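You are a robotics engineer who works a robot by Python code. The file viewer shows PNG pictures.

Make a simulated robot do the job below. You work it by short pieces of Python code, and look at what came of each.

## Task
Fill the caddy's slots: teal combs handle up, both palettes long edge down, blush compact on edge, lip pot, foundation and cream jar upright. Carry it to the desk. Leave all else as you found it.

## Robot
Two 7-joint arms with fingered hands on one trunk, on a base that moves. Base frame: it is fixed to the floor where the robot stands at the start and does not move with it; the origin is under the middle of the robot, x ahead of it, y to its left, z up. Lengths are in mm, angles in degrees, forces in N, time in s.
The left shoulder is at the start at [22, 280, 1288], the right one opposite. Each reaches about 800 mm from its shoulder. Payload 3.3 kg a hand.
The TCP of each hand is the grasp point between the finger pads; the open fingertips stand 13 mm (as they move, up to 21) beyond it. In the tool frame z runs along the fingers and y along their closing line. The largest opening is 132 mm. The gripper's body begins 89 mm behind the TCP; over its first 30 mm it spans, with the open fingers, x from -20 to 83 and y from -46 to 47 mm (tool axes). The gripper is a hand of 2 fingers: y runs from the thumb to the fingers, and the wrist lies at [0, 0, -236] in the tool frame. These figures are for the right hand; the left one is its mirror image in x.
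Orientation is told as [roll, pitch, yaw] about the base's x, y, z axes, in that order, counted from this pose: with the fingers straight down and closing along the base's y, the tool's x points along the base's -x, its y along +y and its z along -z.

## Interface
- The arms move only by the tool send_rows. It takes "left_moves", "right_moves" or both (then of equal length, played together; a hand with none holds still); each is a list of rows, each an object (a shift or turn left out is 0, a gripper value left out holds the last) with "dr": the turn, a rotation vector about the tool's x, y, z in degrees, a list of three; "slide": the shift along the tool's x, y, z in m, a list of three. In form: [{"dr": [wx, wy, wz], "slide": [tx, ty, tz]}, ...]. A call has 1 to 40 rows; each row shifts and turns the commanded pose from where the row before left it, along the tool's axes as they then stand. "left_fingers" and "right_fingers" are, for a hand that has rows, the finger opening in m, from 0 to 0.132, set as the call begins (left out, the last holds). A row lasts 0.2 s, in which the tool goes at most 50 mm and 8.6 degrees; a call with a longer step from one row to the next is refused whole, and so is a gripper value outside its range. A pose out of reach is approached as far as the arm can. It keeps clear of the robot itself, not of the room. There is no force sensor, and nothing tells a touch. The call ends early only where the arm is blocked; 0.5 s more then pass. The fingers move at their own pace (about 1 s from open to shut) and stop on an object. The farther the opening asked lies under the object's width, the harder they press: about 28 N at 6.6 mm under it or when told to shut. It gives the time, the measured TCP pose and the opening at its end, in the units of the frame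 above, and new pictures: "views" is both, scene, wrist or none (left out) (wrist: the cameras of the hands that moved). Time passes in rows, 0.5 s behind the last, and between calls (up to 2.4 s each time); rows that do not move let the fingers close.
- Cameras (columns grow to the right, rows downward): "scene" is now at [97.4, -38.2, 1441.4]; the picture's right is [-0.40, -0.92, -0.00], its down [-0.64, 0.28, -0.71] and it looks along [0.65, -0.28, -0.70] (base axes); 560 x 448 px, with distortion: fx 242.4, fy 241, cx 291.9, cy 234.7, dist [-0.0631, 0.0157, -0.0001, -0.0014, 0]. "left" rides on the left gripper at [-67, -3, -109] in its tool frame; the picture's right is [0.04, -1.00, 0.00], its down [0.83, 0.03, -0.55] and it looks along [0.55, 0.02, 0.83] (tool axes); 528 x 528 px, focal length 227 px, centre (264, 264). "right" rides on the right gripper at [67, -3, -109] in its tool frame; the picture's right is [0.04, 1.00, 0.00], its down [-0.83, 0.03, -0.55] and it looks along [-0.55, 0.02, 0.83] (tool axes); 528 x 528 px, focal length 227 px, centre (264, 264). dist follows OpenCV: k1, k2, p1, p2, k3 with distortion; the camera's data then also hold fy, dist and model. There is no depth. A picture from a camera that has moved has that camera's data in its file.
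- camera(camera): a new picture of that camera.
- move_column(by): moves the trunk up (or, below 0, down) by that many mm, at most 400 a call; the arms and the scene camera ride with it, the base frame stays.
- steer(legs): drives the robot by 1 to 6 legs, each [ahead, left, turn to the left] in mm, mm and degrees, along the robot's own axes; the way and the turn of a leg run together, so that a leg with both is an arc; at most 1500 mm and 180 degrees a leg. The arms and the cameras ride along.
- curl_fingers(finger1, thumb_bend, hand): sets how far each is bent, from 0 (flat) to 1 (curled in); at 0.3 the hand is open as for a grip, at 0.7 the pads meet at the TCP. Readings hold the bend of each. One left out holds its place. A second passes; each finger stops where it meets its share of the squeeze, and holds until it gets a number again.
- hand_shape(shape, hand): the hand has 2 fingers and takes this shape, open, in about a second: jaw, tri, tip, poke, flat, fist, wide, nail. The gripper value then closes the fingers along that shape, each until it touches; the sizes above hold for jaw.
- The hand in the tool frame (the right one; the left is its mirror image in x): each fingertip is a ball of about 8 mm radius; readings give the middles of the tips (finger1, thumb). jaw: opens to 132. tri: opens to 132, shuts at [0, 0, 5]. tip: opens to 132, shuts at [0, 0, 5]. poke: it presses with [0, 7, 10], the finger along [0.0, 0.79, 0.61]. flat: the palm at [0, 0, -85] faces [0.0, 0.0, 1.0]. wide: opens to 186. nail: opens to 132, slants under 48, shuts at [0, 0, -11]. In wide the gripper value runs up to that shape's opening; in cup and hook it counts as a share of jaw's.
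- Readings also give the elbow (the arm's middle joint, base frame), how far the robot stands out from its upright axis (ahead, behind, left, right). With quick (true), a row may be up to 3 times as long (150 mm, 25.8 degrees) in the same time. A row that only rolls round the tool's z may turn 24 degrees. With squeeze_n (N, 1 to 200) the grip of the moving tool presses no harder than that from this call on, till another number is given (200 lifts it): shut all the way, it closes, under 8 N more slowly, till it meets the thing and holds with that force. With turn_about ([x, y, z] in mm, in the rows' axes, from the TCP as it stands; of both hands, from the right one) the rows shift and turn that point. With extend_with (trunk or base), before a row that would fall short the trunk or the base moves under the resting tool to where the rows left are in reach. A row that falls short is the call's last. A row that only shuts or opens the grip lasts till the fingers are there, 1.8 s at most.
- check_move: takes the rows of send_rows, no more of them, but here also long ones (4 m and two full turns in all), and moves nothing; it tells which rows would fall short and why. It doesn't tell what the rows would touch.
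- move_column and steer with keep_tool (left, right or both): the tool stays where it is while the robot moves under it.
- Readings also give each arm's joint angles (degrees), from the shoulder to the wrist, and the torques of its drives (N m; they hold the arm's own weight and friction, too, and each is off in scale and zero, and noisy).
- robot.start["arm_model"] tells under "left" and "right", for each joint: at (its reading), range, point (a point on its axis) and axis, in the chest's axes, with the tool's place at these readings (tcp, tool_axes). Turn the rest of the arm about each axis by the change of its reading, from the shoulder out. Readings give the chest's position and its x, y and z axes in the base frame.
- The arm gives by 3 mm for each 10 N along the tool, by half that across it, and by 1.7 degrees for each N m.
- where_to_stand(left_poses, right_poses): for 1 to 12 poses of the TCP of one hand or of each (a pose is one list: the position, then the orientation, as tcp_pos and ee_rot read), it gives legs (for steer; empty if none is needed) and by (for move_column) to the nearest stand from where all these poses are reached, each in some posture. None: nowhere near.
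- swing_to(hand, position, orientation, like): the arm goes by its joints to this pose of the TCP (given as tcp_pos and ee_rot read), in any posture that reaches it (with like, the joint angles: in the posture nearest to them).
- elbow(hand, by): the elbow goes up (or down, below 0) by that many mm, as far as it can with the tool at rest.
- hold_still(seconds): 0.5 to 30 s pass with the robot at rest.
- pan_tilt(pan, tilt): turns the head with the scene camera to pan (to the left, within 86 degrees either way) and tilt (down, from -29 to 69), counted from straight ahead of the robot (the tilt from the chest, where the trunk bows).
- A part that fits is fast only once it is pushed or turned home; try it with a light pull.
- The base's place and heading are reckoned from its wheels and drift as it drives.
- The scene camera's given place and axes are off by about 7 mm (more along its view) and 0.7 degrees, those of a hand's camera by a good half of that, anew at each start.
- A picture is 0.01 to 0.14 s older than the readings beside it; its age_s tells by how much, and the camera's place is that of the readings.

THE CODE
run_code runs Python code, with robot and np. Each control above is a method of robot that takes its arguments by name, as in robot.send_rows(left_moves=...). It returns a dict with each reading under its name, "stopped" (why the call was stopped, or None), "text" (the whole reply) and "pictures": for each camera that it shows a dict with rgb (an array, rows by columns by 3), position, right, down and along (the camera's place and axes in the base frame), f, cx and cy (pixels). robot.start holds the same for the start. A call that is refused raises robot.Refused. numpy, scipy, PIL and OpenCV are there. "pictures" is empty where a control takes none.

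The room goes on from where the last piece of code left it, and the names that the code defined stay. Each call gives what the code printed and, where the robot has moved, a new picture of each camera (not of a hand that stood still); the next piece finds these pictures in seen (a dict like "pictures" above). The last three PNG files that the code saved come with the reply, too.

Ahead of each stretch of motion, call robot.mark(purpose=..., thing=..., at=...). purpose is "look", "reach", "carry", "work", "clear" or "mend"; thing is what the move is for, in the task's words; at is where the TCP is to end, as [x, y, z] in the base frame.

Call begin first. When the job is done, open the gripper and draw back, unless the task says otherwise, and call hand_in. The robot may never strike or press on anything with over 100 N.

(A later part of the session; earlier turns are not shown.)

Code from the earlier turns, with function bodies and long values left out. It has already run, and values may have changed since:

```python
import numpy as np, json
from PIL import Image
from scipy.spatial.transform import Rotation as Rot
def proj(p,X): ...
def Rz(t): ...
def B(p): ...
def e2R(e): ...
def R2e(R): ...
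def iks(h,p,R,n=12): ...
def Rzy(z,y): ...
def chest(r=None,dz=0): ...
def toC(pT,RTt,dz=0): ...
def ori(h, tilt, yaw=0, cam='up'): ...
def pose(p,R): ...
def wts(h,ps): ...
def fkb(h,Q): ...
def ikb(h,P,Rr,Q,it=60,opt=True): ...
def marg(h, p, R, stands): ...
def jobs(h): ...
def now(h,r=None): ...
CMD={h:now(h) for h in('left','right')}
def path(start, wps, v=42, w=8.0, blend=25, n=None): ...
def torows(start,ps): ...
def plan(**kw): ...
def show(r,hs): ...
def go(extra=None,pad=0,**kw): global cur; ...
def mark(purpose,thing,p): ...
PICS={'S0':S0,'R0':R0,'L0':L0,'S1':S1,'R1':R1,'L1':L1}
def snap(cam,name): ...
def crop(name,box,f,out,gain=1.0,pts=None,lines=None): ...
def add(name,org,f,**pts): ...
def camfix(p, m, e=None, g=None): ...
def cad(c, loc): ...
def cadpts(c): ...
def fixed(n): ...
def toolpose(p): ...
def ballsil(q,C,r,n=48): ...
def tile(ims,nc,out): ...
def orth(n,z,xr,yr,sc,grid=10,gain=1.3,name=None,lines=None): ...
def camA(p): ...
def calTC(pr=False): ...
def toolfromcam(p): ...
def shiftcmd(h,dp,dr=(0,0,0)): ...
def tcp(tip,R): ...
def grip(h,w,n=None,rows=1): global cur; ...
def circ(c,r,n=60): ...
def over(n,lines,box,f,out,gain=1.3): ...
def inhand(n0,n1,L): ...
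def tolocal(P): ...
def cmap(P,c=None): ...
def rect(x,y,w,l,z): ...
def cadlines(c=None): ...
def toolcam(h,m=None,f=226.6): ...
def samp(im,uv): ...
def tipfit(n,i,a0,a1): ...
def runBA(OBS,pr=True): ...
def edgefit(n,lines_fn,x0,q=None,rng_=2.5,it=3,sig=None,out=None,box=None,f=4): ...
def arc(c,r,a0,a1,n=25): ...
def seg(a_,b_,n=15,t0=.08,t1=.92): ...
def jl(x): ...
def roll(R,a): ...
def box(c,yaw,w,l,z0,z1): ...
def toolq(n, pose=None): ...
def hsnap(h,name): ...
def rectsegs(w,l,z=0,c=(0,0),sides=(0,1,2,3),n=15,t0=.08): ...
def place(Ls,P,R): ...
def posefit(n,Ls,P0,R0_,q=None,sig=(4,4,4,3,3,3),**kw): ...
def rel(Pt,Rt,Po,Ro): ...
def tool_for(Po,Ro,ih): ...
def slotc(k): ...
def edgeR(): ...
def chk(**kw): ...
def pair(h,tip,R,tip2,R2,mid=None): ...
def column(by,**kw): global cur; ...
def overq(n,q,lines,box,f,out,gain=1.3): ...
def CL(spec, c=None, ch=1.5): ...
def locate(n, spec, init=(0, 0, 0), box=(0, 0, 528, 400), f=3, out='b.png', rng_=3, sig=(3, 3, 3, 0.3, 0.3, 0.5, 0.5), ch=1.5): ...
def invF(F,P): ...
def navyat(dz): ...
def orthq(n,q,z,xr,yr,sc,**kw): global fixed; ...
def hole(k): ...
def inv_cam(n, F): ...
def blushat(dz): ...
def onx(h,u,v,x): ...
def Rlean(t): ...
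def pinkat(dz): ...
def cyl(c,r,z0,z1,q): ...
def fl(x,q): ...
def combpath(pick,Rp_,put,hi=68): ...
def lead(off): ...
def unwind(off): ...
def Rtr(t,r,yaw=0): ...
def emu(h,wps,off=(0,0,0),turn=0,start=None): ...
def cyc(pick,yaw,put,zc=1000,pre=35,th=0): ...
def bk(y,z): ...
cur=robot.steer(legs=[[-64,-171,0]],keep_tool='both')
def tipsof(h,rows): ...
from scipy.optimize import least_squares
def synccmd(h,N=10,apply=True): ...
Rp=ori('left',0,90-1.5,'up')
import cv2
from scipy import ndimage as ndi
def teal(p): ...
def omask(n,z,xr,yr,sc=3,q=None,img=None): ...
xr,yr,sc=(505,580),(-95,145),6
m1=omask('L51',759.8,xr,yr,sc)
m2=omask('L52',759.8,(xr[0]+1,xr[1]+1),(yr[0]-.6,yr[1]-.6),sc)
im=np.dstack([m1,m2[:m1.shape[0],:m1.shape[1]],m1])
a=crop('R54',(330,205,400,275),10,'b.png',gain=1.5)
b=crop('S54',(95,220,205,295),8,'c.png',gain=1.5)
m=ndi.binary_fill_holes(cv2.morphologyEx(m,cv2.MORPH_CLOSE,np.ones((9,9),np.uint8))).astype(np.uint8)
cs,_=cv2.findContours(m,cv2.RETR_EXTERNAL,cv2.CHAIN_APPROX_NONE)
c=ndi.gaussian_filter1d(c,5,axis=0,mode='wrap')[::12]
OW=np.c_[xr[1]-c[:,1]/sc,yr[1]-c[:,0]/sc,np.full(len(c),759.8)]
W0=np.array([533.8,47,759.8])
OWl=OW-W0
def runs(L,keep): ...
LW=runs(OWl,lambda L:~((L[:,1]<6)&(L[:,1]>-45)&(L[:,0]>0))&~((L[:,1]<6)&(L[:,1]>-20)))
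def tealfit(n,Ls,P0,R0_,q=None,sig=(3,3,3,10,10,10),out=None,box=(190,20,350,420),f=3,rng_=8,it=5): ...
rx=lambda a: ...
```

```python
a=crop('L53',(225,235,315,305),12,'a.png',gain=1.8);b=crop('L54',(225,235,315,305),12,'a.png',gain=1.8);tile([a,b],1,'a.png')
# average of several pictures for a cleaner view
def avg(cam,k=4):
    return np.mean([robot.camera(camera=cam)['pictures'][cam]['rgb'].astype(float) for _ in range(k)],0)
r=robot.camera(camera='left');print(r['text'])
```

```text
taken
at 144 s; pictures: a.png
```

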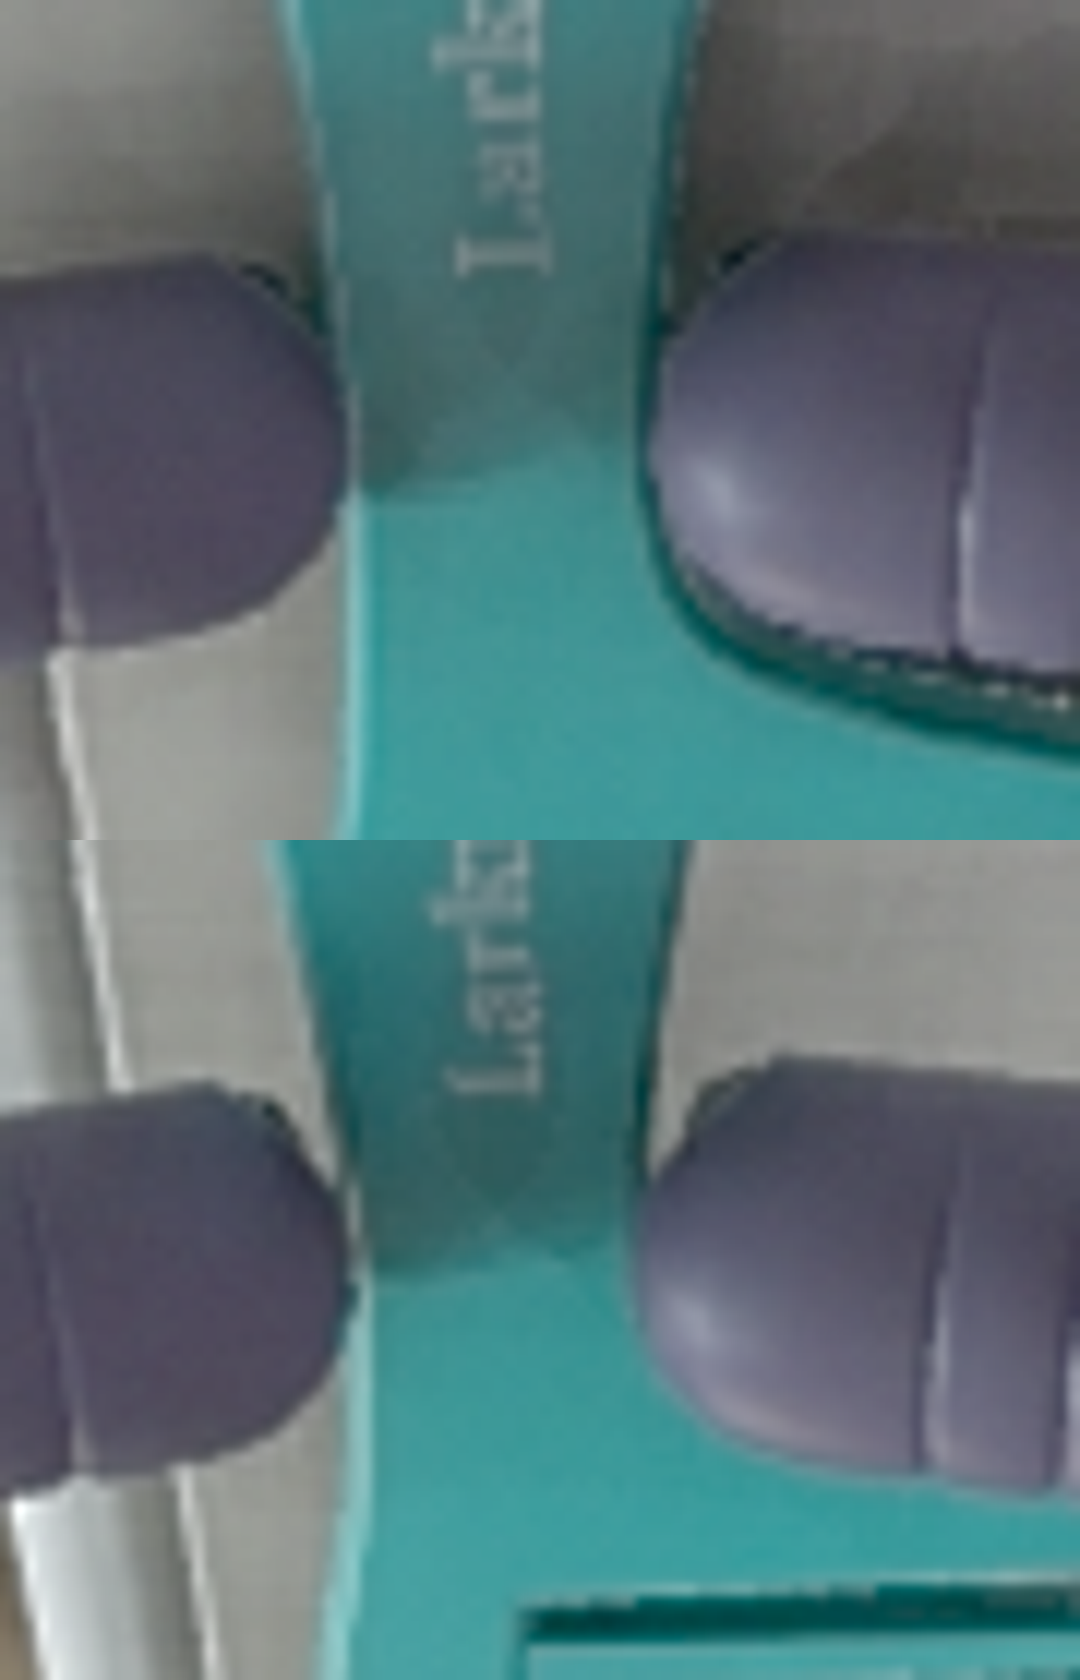

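```python
def gray(n): 
    a=PICS[n]['rgb'].astype(float)[...,1];a=np.log(a+15);return ndi.gaussian_filter(a,.7)-ndi.gaussian_filter(a,3)
def photofit(n0,P0,R0_,n1,P1,R1,pts):
    q0,q1=toolq(n0),toolq(n1);g0,g1=gray(n0),gray(n1)
    uv=proj(q0,B(pts@R0_.T+P0));v0=ndi.map_coordinates(g0,[uv[:,1],uv[:,0]],order=1)
    def res(x):
        uv=proj(q1,B(pts@(Rot.from_rotvec(x[3:6],degrees=True).as_matrix()@R1).T+P1+x[:3]));return (ndi.map_coordinates(g1,[uv[:,1],uv[:,0]],order=1)-v0)/.05
    o=least_squares(res,np.zeros(6),loss='soft_l1',diff_step=None,x_scale=1);x=o.x
    print('cost',o.cost/len(pts),x);return P1+x[:3],Rot.from_rotvec(x[3:6],degrees=True).as_matrix()@R1
P53,R53=tealfit('L53',LW,W0+[1,-.6,0],np.eye(3));P54,R54=tealfit('L54',LW,W0+[1,-.6,31],rx(14))
g=lambda x0,x1,y0,y1:np.array([[x,y,0] for x in np.arange(x0,x1,.5) for y in np.arange(y0,y1,.4)])
pts=np.r_[g(-3,5,4,36),g(-6,2,-122,-28)]
P,R=photofit('L53',P53,R53,'L54',P54,R54,pts);print(P,Rot.from_matrix(R).as_rotvec(degrees=True),rel(*PICS['L54']['cmd'],P,R)[0])
def texture(n,P,R,xr=(-20,40),yr=(-130,92),sc=5):
    X,Y=np.meshgrid(np.arange(xr[1],xr[0],-1/sc),np.arange(yr[1],yr[0],-1/sc),indexing='ij')
    uv=proj(toolq(n),B(np.c_[X.ravel(),Y.ravel(),np.zeros(X.size)]@R.T+P))
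    return Image.fromarray(np.dstack([ndi.map_coordinates(PICS[n]['rgb'][...,k].astype(float),[uv[:,1],uv[:,0]],order=1).reshape(X.shape) for k in range(3)]).astype(np.uint8))
tile([texture('L53',P53,R53),texture('L54',P54,R54),texture('L54',P,R)],1,'a.png')
```

```text
L53 fit [ 0.14 -0.08 -0.02  0.34 -0.22 -0.19] med 0.3 ok 1.0
L54 fit [-0.02  0.41 -2.8  -1.88 -0.47  0.3 ] med 0.21 ok 0.99
cost 0.6341067761489819 [-0.08 -0.97 -0.1   0.18  0.19 -0.02]
[534.71  45.83 787.9 ] [12.3  -0.25  0.32] [ 1.14 -1.14 -4.9 ]
at 144 s; pictures: a.png
```

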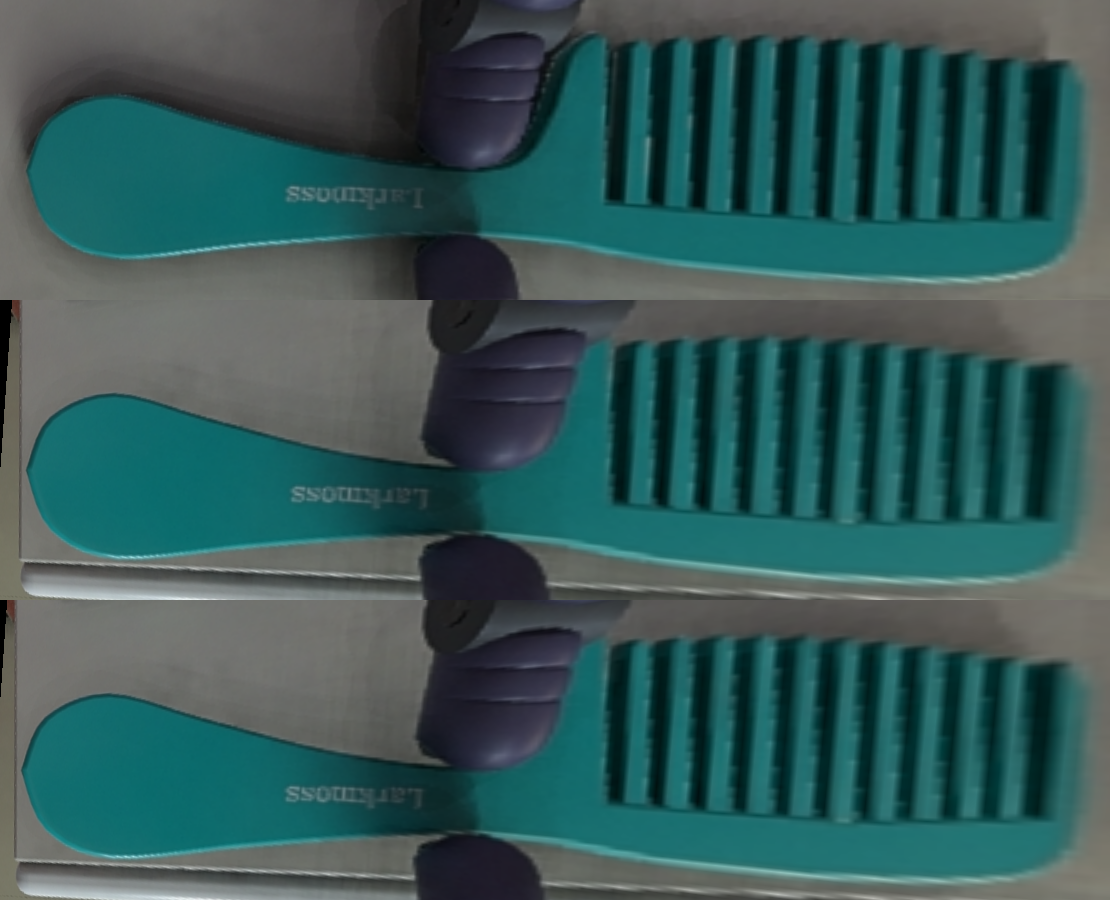

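```python
mark('mend','wide teal comb',(533.6,47,751))
go(left=[((533.9,47,757),Rp,11),((533.9,47,750.8),Rp,6)])
hsnap('left','L55')
P,R=tealfit('L55',LW,W0+[1,-.6,0],np.eye(3));print('in hand',rel(*PICS['L55']['cmd'],P,R)[0],cur['left_fingertips'])
grip('left',0.0,n=20,rows=2)
hsnap('left','L56')
P,R=tealfit('L56',LW,W0+[1,-.6,0],np.eye(3));print('in hand',rel(*PICS['L56']['cmd'],P,R)[0],cur['left_fingertips'])
a=crop('L55',(215,235,325,305),10,'a.png',gain=1.8);b=crop('L56',(215,235,325,305),10,'a.png',gain=1.8);tile([a,b],1,'a.png')
```

```text
t 145.6 stopped None chest [ 120.92 -361.18 1218.2 ]
left p [535.66  46.78 753.  ] err [ 1.76 -0.22  2.2 ] rot err [0.  0.  0.1] w 12.6 q [ 72.  44. -95.  66. -67.  -5. -70.] elbow [ 355.   99. 1143.]
L55 tool [532.88  46.04 753.63] err [-1.02 -0.96  2.83] [-0.03 -0.08 -0.04] tips [[0.4, 13.0, -11.3], [-0.3, -14.6, -12.3]]
L55 fit [-0.13  0.44 -2.1   0.45 -0.12  0.3 ] med 0.3 ok 1.0
in hand [ 0.14 -0.77 -6.9 ] [[0.4, 13.0, -11.3], [-0.3, -14.6, -12.3]]
t 146.3 stopped None chest [ 120.83 -361.22 1218.1 ]
left p [535.79  46.72 753.  ] err [ 1.89 -0.28  2.2 ] rot err [ 0.1 -0.   0.1] w 11.7 q [ 72.  44. -95.  66. -67.  -5. -70.] elbow [ 355.   99. 1143.]
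L56 tool [533.02  46.06 753.58] err [-0.88 -0.94  2.78] [ 0.01 -0.09 -0.06] tips [[0.4, 13.0, -11.3], [-0.3, -14.6, -12.3]]
L56 fit [-0.2   0.52 -2.12  0.33 -0.09  0.32] med 0.29 ok 1.0
in hand [ 0.06 -0.7  -6.88] [[0.4, 13.0, -11.3], [-0.3, -14.6, -12.3]]
at 146 s; pictures: scene, left, a.png
```

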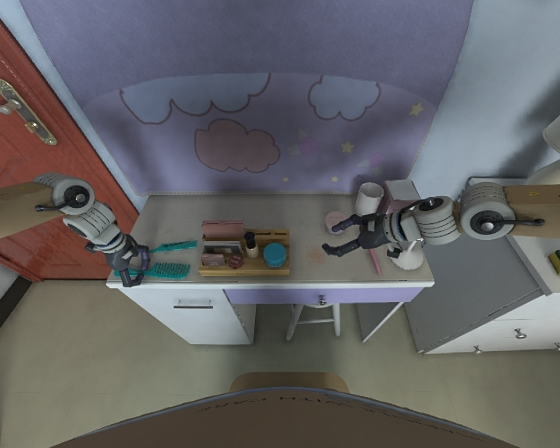

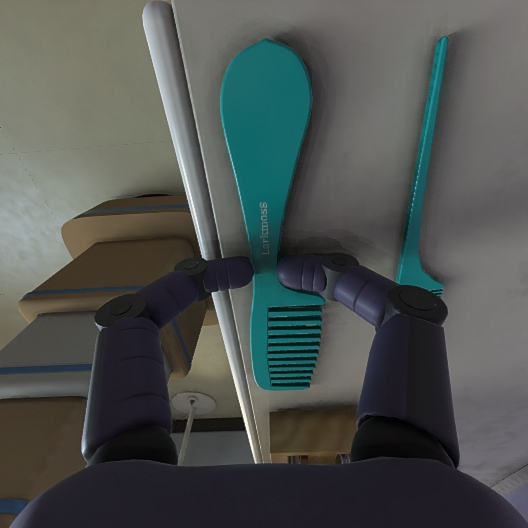

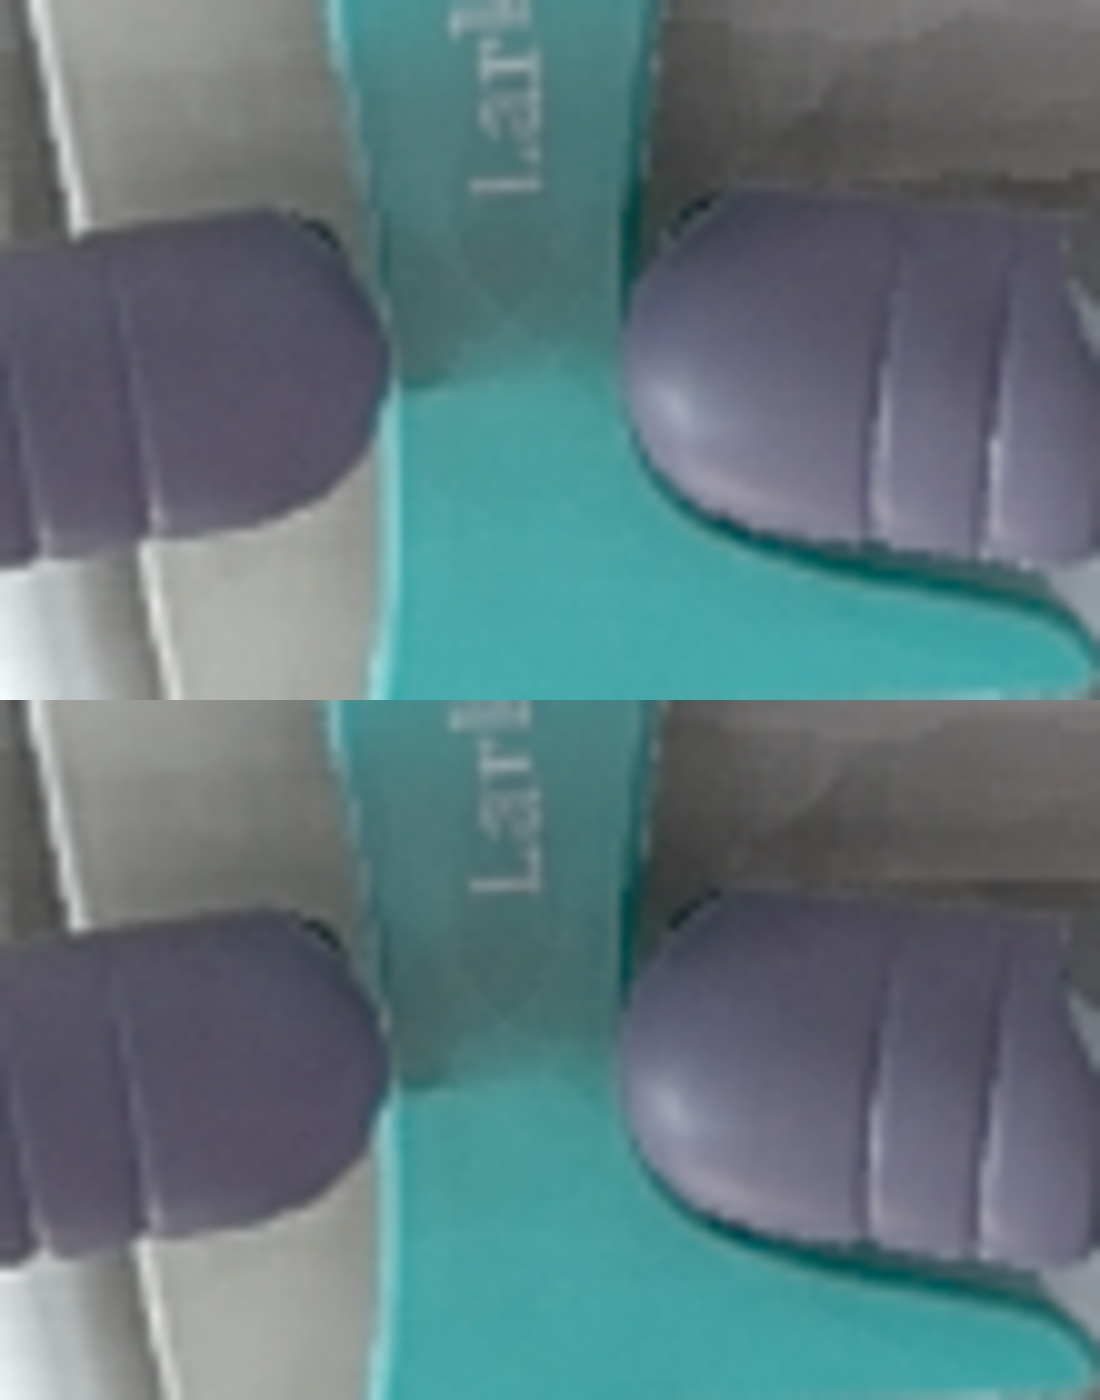

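```python
go(left=[((534.2,46,749.4),Rp,1)],extra=dict(left_fingers=0.021))
print(cur['left_fingertips'])
grip('left',0.0,n=18,rows=1)
hsnap('left','L57')
P,R=tealfit('L57',LW,W0+[1,-.6,0],np.eye(3));print('in hand',rel(*PICS['L57']['cmd'],P,R)[0],cur['left_fingertips'])
a=crop('L53',(215,235,325,305),10,'a.png',gain=1.8);b=crop('L57',(215,235,325,305),10,'a.png',gain=1.8);tile([a,b],1,'a.png')
```

```text
t 147.8 stopped None chest [ 120.86 -361.85 1219.4 ]
left p [534.12  46.06 750.6 ] err [-0.08  0.06  1.2 ] rot err [ 0.1 -0.   0.1] w 20.4 q [ 71.  44. -95.  65. -67.  -5. -70.] elbow [ 354.   99. 1140.]
[[-0.1, 17.0, -12.2], [-0.9, -19.6, -12.0]]
t 148.5 stopped None chest [ 120.62 -362.05 1219.4 ]
left p [534.3   46.14 750.9 ] err [0.1  0.14 1.5 ] rot err [0.  0.  0.1] w 14.4 q [ 72.  44. -95.  65. -67.  -5. -70.] elbow [ 359.   98. 1140.]
L57 tool [533.89  44.5  750.14] err [-0.31 -1.5   0.74] [-0.03  0.05 -0.05] tips [[0.1, 13.8, -11.3], [-0.3, -16.0, -12.7]]
L57 fit [-0.1  -0.08 -1.11  0.43 -0.3   0.55] med 0.29 ok 0.99
in hand [-0.33 -0.49 -9.29] [[0.1, 13.8, -11.3], [-0.3, -16.0, -12.7]]
at 149 s; pictures: scene, left, a.png
```

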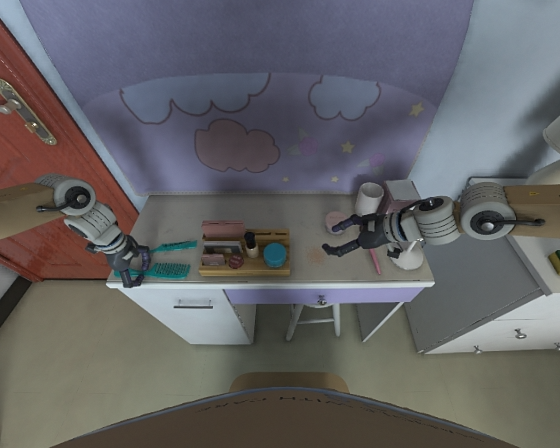

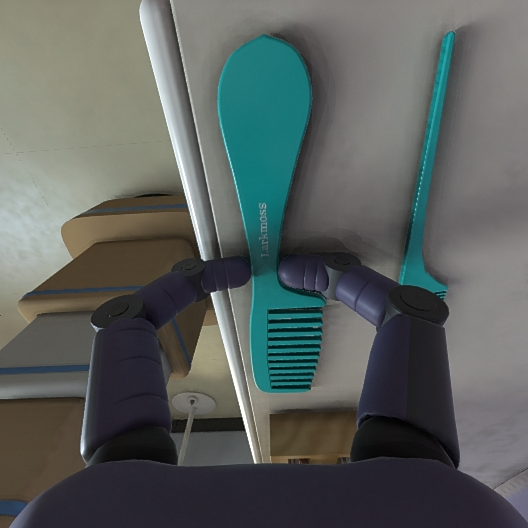

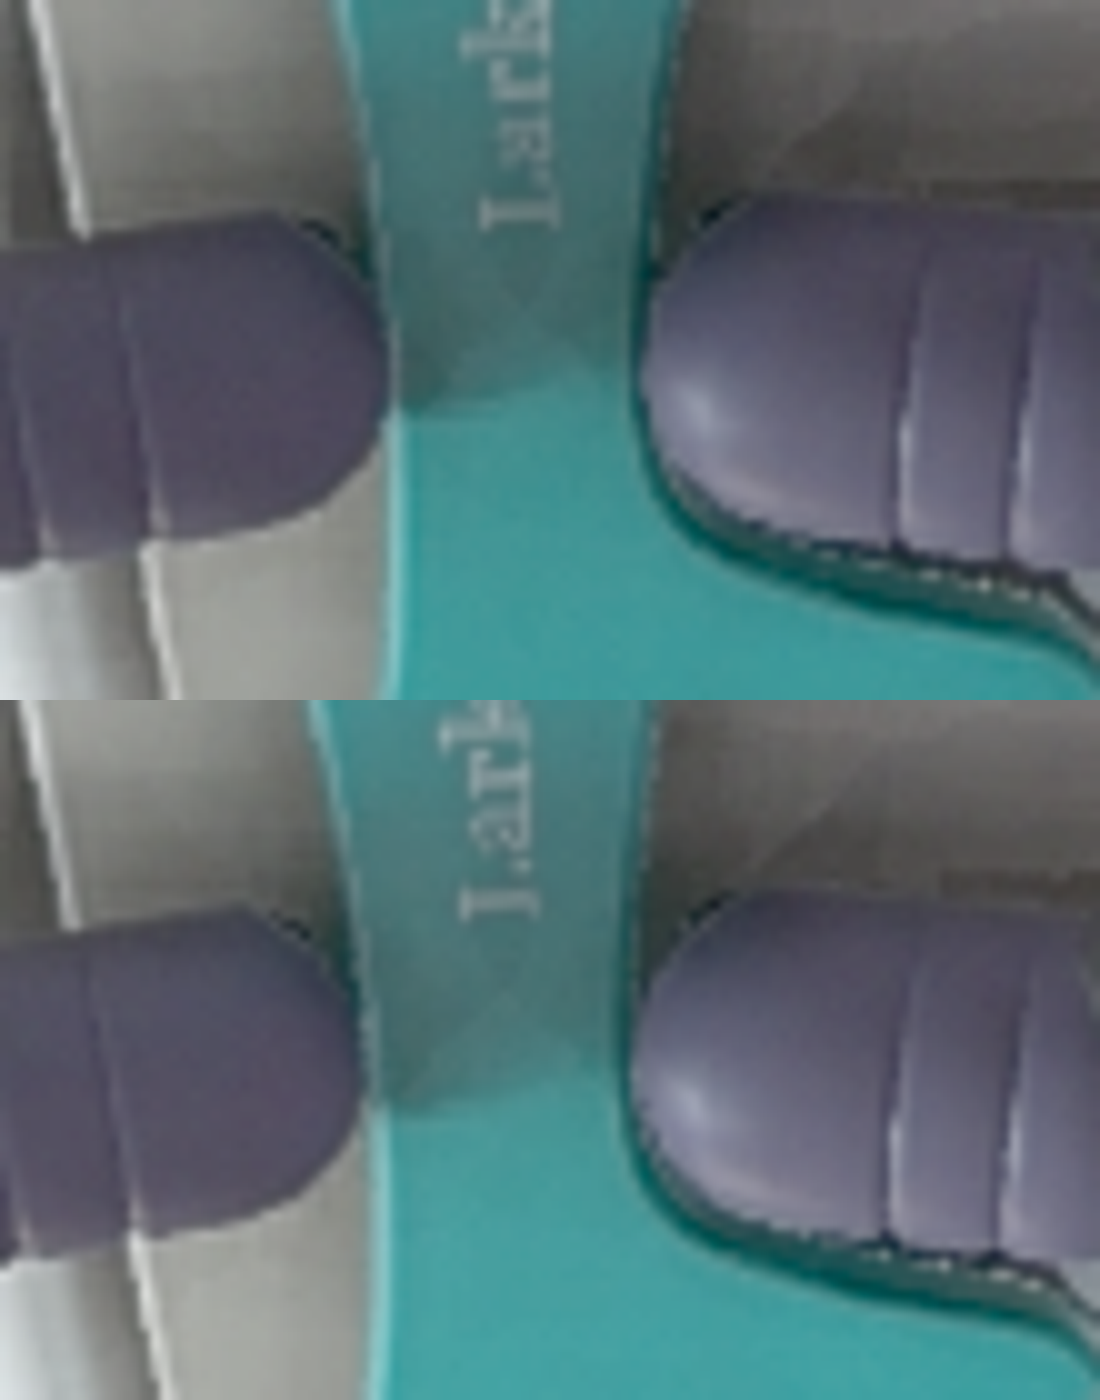

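```python
mark('carry','wide teal comb',(630,-277,897))
go(left=[((534.2,46,775),Rp,8)])
hsnap('left','L58')
for a in (0,9):
    P,R=tealfit('L58',LW,W0+[1,-.6,24],rx(a));print(Rot.from_matrix(R).as_rotvec(degrees=True),'in hand',rel(*PICS['L58']['cmd'],P,R)[0],cur['left_fingertips'],'tip z',(P+R@[8,-125,-4])[2])
a=crop('L57',(215,235,325,305),10,'a.png',gain=1.8);b=crop('L58',(215,235,325,305),10,'a.png',gain=1.8);tile([a,b],1,'a.png')
```

```text
t 150.2 stopped None chest [ 121.05 -361.77 1219.4 ]
left p [534.82  45.91 774.1 ] err [ 0.62 -0.09 -0.9 ] rot err [0.  0.  0.1] w 9.5 q [ 74.  46. -94.  70. -70.  -6. -68.] elbow [ 353.  104. 1155.]
L58 tool [533.87  45.47 774.94] err [-0.33 -0.53 -0.06] [ 0.04 -0.16  0.07] tips [[0.5, 12.5, -10.0], [0.1, -15.5, -11.6]]
L58 fit [ 0.11  0.14 -3.85  9.16  0.63  0.61] med 0.29 ok 1.0
[9.16 0.63 0.61] in hand [-0.56 -0.7  -4.95] [[0.5, 12.5, -10.0], [0.1, -15.5, -11.6]] tip z 756.0226464298944
L58 fit [ 0.11  0.14 -3.85  0.16  0.59  0.65] med 0.28 ok 1.0
[9.16 0.64 0.61] in hand [-0.56 -0.7  -4.95] [[0.5, 12.5, -10.0], [0.1, -15.5, -11.6]] tip z 756.0238625286855
at 150 s; pictures: scene, left, a.png
```

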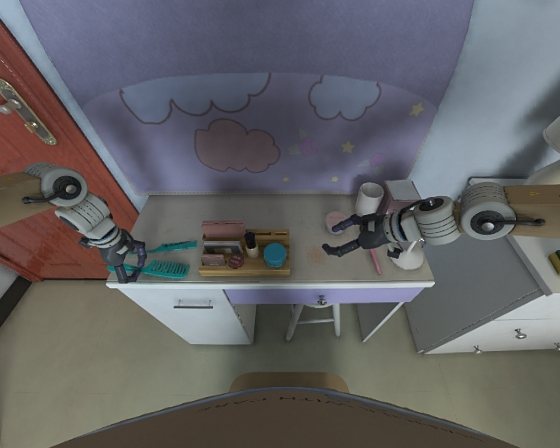

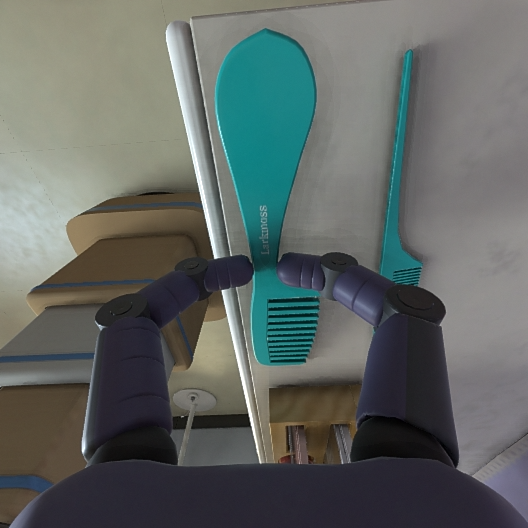

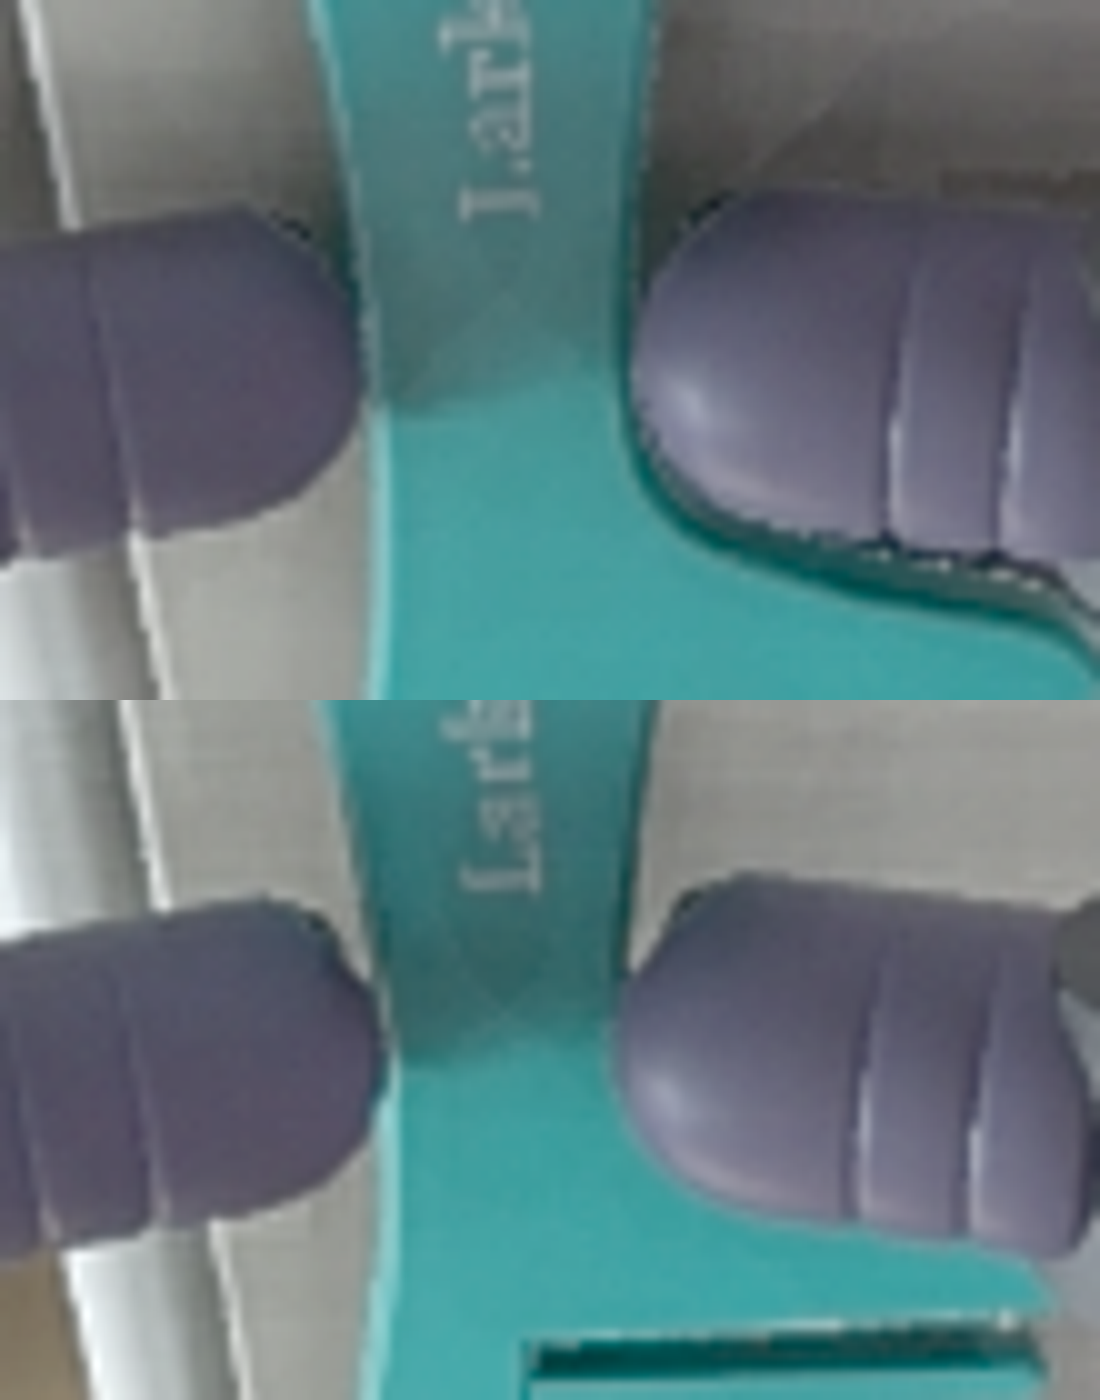

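```python
P58,R58=tealfit('L58',LW,W0+[1,-.6,24],rx(9))
ihp=rel(*PICS['L58']['cmd'],P58,R58)[0]
TIP=np.array([8.5,-125.3,-2.5]);tip0=P58+R58@TIP;print(tip0)
rz=lambda a:Rz(np.radians(a))
Rin=Rp.T@rz(.6)
def hand_for(tip,e,yaw,piv,TIP=TIP,ihp=ihp,Rin=Rin):
    # comb with its tip at tip, raised by e, turned by yaw; hand lags by piv
    Rc=rz(yaw)@rx(e);P=np.array(tip,float)-Rc@TIP;Rt=rz(yaw)@rx(e-piv)@Rin.T
    return P-Rt@ihp,Rt
def standup(ey,tip=tip0):
    return [hand_for(tip,e,y,p) for e,y,p in ey]
print(hand_for(tip0,9.2,.6,9.2)[0],CMD['left'][0])
def rest(put,t,zc=1000,yw=-15):
    return [(np.array([570,-90,zc-30.]),ori('left',t,yw,'up')),(np.array([620,-170,zc]),ori('left',t,yw,'up')),(np.array([635,put[1],zc]),ori('left',t,yw/2,'up')),(np.array([put[0],put[1],put[2]+62]),ori('left',t,0,'up')),(np.array(put,float),ori('left',t,0,'up'))]
for pv in (0,10,20,30):
  for yend in (-90,-110,-130):
    ey=[(20,yend*.3,9),(35,yend*.6,10),(55,yend*.9,pv*.8),(75,yend,pv),(90,yend,pv)]
    print(pv,yend,emu('left',standup(ey)+rest((635,-277,897),90-pv,yw=90+yend)))
```

```text
L58 fit [ 0.11  0.14 -3.85  0.16  0.59  0.65] med 0.28 ok 1.0
[544.59 -76.66 757.45]
[534.08  45.99 775.  ] [534.2  46.  775. ]
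0 -90 4,5,6,7,8,9,10:joint 3 33.0/17.0
0 -110 4,5,6,7,8,9,10:joint 3, 7 39.0/21.0
0 -130 3,4,5,6,7,8,9,10:joint 3, 7 6.0/4.0
10 -90 4,5,6,7,8:joint 3 18.0/9.0
10 -110 4,5,6,7,8,9,10:joint 3, 7 25.0/13.0
10 -130 4,5,6,7,8,9,10:joint 3, 7 38.0/20.0
20 -90 5,6,7:joint 3, 7 32.0/15.0
20 -110 4,5,6,7:joint 3, 7 11.0/5.0
20 -130 4,5,6,7,8:joint 3, 7 26.0/13.0
30 -90 5,6:joint 3, 7 15.0/7.0
30 -110 5,6:joint 3, 7 26.0/12.0
30 -130 4,5,6,7:joint 3, 7 13.0/6.0
at 150 s; pictures: scene
```

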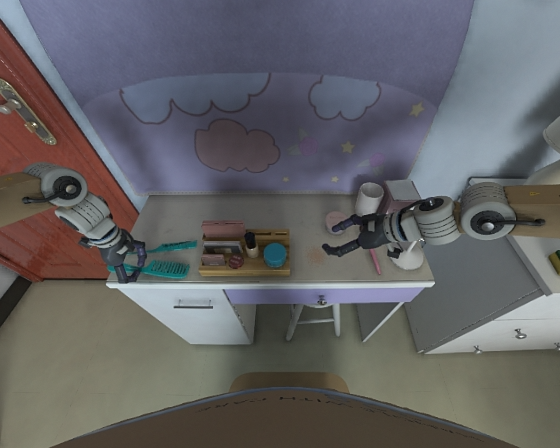

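```python
am=robot.start['arm_model']['left'];print({k:v for k,v in am.items()} if not isinstance(am,dict) else str(am)[:1800])
ey=[(20,-27,9),(35,-54,10),(55,-81,8),(75,-90,10),(90,-90,10)]
ps=[(np.array(p,float),R) for p,R in standup(ey)]
print(robot.check_move(left_moves=torows(CMD['left'],ps))['text'])
```

```text
{'at': [122.91, -12.64, -88.84, 89.14, -83.73, 31.52, -76.11], 'range': [[-66.0, 170.0], [-23.0, 147.0], [-147.0, 147.0], [2.0, 144.0], [-84.0, 84.0], [-115.0, 115.0], [-172.0, 172.0]], 'point': [[15.8, 216.9, 0.5], [15.9, 283.0, 0.3], [87.3, 264.0, 46.9], [248.4, 192.0, 152.8], [235.6, -7.6, 149.6], [272.3, -16.7, 89.8], [273.1, -16.9, 34.8]], 'axis': [[0.0, -1.0, 0.0021], [-0.546, 0.0018, 0.8378], [-0.8175, 0.2176, -0.5332], [0.5421, -0.0216, -0.84], [-0.8203, 0.203, -0.5346], [0.2402, 0.9707, 0.0], [-0.0135, 0.0033, 0.9999]], 'slides': [False, False, False, False, False, False, False], 'tcp': [275.5, -17.5, -146.5], 'tool_axes': [[-0.9999, 0.0001, -0.0135], [0.0001, 1.0, -0.0033], [0.0135, -0.0033, -0.9999]]}
left hand would fall short: row 4, 5 (row 4: joint 3 at its end (1 is at the shoulder); short by 18.0 mm and 9.0 degrees; another posture of the arm reaches the last pose; with extend_with the robot looks for a place from which the rows are in reach)
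left fingertips at the last pose, as now bent (base frame): [[480.0, -246.0, 883.0], [469.0, -272.0, 882.0]]
at 150 s; pictures: scene
```

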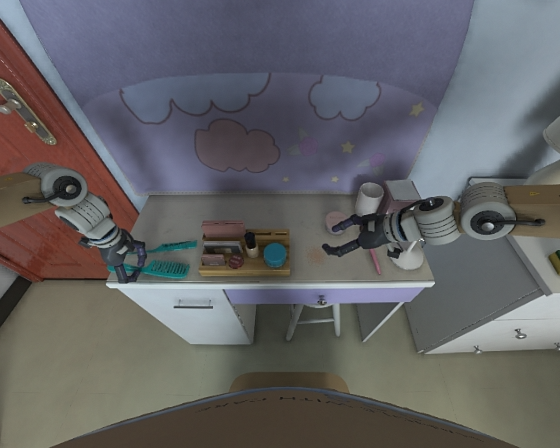

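```python
def full(pv,yend,put=(635,-277,897),zc=1000,pv2=None):
    ey=[(20,yend*.3,9),(35,yend*.6,max(10,pv*.4)),(55,yend*.9,pv*.8),(75,yend,pv),(90,yend,pv)]
    return [(CMD['left'][0],CMD['left'][1])]+standup(ey)+rest(put,90-pv,yw=90+yend,zc=zc)
for off in [(0,0,0),(0,0,-100),(0,0,-200),(0,0,-300),(0,0,80),(0,0,150),(-80,0,0),(-80,0,-100),(-120,100,-100),(0,100,0),(0,200,0),(-80,200,-100)]:
    print(off,[ (pv,ye,emu('left',full(pv,ye),off)) for pv,ye in ((15,-90),(15,-110),(30,-100),(42,-100))])
```

```text
(0, 0, 0) [(15, -90, '5,6,7,8,9:joint 3, 7 9.0/4.0'), (15, -110, '5,6,7,8,9:joint 3, 7 19.0/9.0'), (30, -100, '6,7:joint 7 21.0/10.0'), (42, -100, 'ok')]
(0, 0, -100) [(15, -90, "6,7,8,9:the arm can't take that pose from this posture 32.0/15.0"), (15, -110, '5,6,7,8,10,11:joint 3, 7 6.0/3.0'), (30, -100, '6:joint 7 4.0/2.0'), (42, -100, 'ok')]
(0, 0, -200) [(15, -90, '6,7,8,11:joint 4 30.0/15.0'), (15, -110, '6,7,11:joint 4, 7 16.0/7.0'), (30, -100, '6,7:joint 4 10.0/5.0'), (42, -100, 'ok')]
(0, 0, -300) [(15, -90, '6,7:joint 3, 4 26.0/12.0'), (15, -110, '6:joint 3, 4 10.0/4.0'), (30, -100, 'ok'), (42, -100, 'ok')]
(0, 0, 80) [(15, -90, '5,6,7,8,9:joint 3, 7 9.0/4.0'), (15, -110, '5,6,7,8,9,10:joint 3, 7 21.0/10.0'), (30, -100, '6,7,8:joint 3, 7 23.0/11.0'), (42, -100, '6:joint 3, 7 3.0/1.0')]
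(0, 0, 150) [(15, -90, '5,6,7,8,9:joint 3, 7 3.0/1.0'), (15, -110, '2,5,6,7,8,9,10:joint 3 9.0/3.0'), (30, -100, '6,7,8:joint 3, 7 20.0/10.0'), (42, -100, 'ok')]
(-80, 0, 0) [(15, -90, '2,6,7:joint 3 29.0/14.0'), (15, -110, '2,3,6,7,8:joint 3 43.0/21.0'), (30, -100, '2,6:joint 3 33.0/16.0'), (42, -100, '2,3:joint 3 33.0/16.0')]
(-80, 0, -100) [(15, -90, '6,7:joint 3, 7 15.0/7.0'), (15, -110, '6,7:joint 3, 7 26.0/12.0'), (30, -100, 'ok'), (42, -100, 'ok')]
(-120, 100, -100) [(15, -90, '2,3:joint 3 54.0/26.0'), (15, -110, '2,3,6:joint 3 65.0/31.0'), (30, -100, '2,3,10:joint 3 60.0/29.0'), (42, -100, '2,3,4,9:joint 3 60.0/29.0')]
(0, 100, 0) [(15, -90, 'ok'), (15, -110, '5,6,7,8:joint 3, 7 9.0/4.0'), (30, -100, '6,7:joint 3 13.0/6.0'), (42, -100, 'ok')]
(0, 200, 0) [(15, -90, '6,7,8,9,10,11:joint 5 34.0/17.0'), (15, -110, '6,7,8,10,11:joint 3 30.0/15.0'), (30, -100, "9,10,11:the robot's body 19.0/1.0"), (42, -100, "9,10,11:the robot's body 71.0/4.0")]
(-80, 200, -100) [(15, -90, '2,3,6,7,8,9,10,11:joint 3 16.0/7.0'), (15, -110, '2,3,6,10,11:joint 3 23.0/11.0'), (30, -100, '2,3,9,10,11:joint 3 18.0/8.0'), (42, -100, '2,3,4,9,10,11:joint 3 18.0/8.0')]
at 150 s; pictures: scene
```

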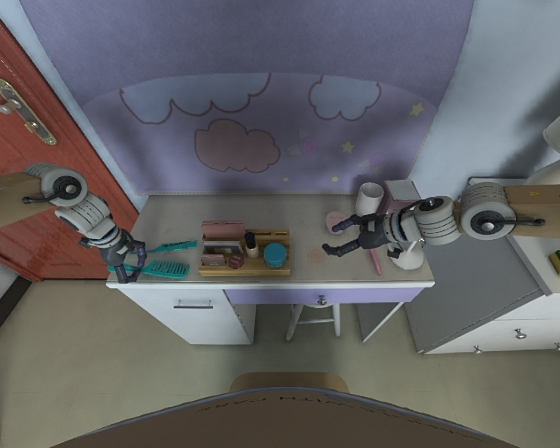

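```python
def su(keys): return [hand_for((x,y,757.3),e,yw,p) for x,y,e,yw,p in keys]
for tx,ty,ye,pv in ((560,-35,-100,42),(570,-35,-90,42),(570,-35,-70,42),(575,-35,-100,36),(575,-35,-100,32),(575,-35,-60,36)):
    f=lambda s:(544.6+(tx-544.6)*s,-76.7+(ty+76.7)*s)
    keys=[(*f(.25),22,ye*.28,13),(*f(.55),38,ye*.55,20),(*f(.8),55,ye*.8,pv*.7),(*f(1),75,ye*.95,pv*.9),(*f(1),90,ye,pv)]
    t=90-pv
    tr=[(np.array([590,-60,960.]),ori('left',t,(90+ye)/2-7,'up')),(np.array([625,-130,1005.]),ori('left',t,-15,'up')),(np.array([640,-260,1005.]),ori('left',t,-8,'up')),(np.array([635,-277,960.]),ori('left',t,0,'up')),(np.array([635,-277,897.]),ori('left',t,0,'up'))]
    print(tx,ty,ye,pv,emu('left',su(keys)+tr));chk(left=su(keys)+tr)
```

```text
560 -35 -100 42 ok
26 rows: ok
570 -35 -90 42 ok
25 rows: ok
570 -35 -70 42 ok
23 rows: ok
575 -35 -100 36 5:joint 3, 7 6.0/3.0
26 rows: ['left hand would fall short: row 16 (row 16: joint 3, 7 at its end (1 is at the shoulder); short by 8.0 mm and 2.0 degrees; another posture of the arm reaches the last pose; with extend_with the robot looks for a place from which the rows are in reach)']
575 -35 -100 32 5,6:joint 3, 7 13.0/6.0
27 rows: ['left hand would fall short: row 16 (row 16: joint 3, 7 at its end (1 is at the shoulder); short by 10.0 mm and 4.0 degrees; another posture of the arm reaches the last pose; with extend_with the robot looks for a place from which the rows are in reach)']
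575 -35 -60 36 ok
23 rows: ok
at 150 s; pictures: scene
```

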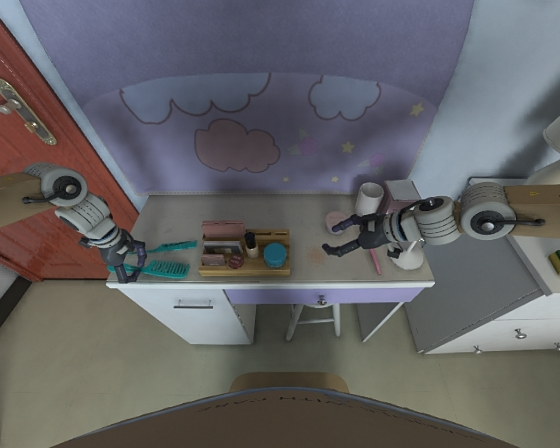

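```python
def variant(tx,ty,ye,pv,y1=None,y2=-15):
    f=lambda s:(544.6+(tx-544.6)*s,-76.7+(ty+76.7)*s)
    keys=[(*f(.25),22,ye*.28,11),(*f(.55),38,ye*.55,pv*.5),(*f(.8),55,ye*.8,pv*.7),(*f(1),75,ye*.95,pv*.9),(*f(1),90,ye,pv)]
    t=90-pv
    tr=[(np.array([600,-60,960.]),ori('left',t,(90+ye)*.6 if y1 is None else y1,'up')),(np.array([635,-130,1005.]),ori('left',t,y2,'up')),(np.array([640,-260,1005.]),ori('left',t,y2/2,'up')),(np.array([635,-277,960.]),ori('left',t,0,'up')),(np.array([635,-277,897.]),ori('left',t,0,'up'))]
    return su(keys),tr
for ye in (-30,-45,-60):
  for pv in (20,28):
    for y2 in (10,-15):
        a,b=variant(570,-40,ye,pv,y2=y2);print(ye,pv,y2,emu('left',a+b))
```

```text
-30 20 10 5,6,7,8,9,10:joint 3, 5 34.0/15.0
-30 20 -15 5,6,7:joint 3, 5 34.0/15.0
-30 28 10 5,6:joint 3, 5 17.0/7.0
-30 28 -15 5,6:joint 3, 5 17.0/7.0
-45 20 10 5,6,7,8,9,10:joint 3, 5 33.0/14.0
-45 20 -15 5,6,7:joint 3, 5 33.0/14.0
-45 28 10 5,6:joint 3, 5 17.0/7.0
-45 28 -15 5,6:joint 3, 5 17.0/7.0
-60 20 10 5,6,7,8,9,10:joint 3, 5 30.0/13.0
-60 20 -15 5,6,7,8:joint 3, 5 30.0/13.0
-60 28 10 5,6:joint 3, 5 17.0/6.0
-60 28 -15 5,6:joint 3, 5 17.0/6.0
at 150 s; pictures: scene
```

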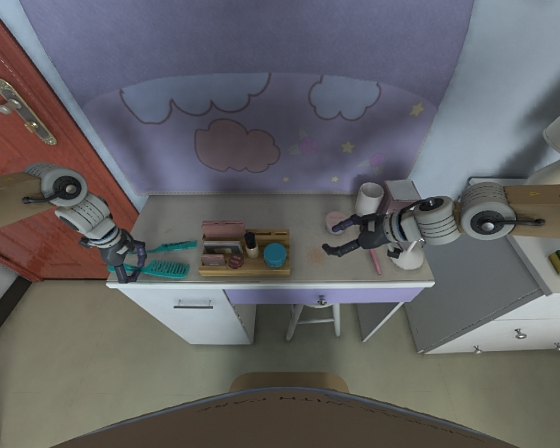

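```python
A_,B_=variant(572,-38,-65,40)
chk(left=A_+B_)
go(left=A_[:3],w=7)
hsnap('left','L59');hsnap('right','R59');snap('scene','S59')
def inhand(n,piv,Ls=None,p0=None,out='a.png',box=(150,0,380,420),**kw):
    Pt,Rt=PICS[n]['cmd'];Rc=Rt@Rin@rx(piv)
    P,R=tealfit(n,Ls or LW,Pt+Rt@(ihp if p0 is None else p0),Rc,out=out,box=box,f=2,**kw)
    print('pivot etc',Rot.from_matrix((Rt@Rin).T@R).as_rotvec(degrees=True),'in hand',rel(Pt,Rt,P,R)[0],'tip',P+R@TIP,'elev',np.degrees(np.arcsin(R[2,1])).round(1),cur['left_fingertips'])
    return P,R
P,R=inhand('L59',28)
```

```text
24 rows: ok
t 152.7 stopped None chest [ 121.44 -361.41 1220.8 ]
left p [617.75   5.05 856.9 ] err [ 0.49 -0.55  0.18] rot err [-0.1   0.03  0.13] w 9.0 q [  89.   37. -107.   87.  -71.  -28.  -93.] elbow [ 391.   69. 1204.]
L59 tool [615.39   6.9  855.7 ] err [-1.87  1.29 -1.02] [-0.09  0.04  0.09] tips [[0.5, 12.5, -10.0], [-0.2, -14.2, -11.0]]
R59 tool [ 564.74 -467.3   883.42] err [-0.72  0.41 -2.33] [-0.04 -0.02 -0.1 ] tips [[-0.1, 30.0, 4.8], [0.8, -30.5, 5.2]]
L59 fit [ 0.19  0.11 -0.32 -9.04 14.13  1.12] med 0.27 ok 0.96
pivot etc [11.3   1.92 -0.19] in hand [-0.61 -0.73 -4.57] tip [545.01 -61.44 781.18] elev 38.3 [[0.5, 12.5, -10.0], [-0.2, -14.2, -11.0]]
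at 153 s; pictures: scene, left, a.png
```

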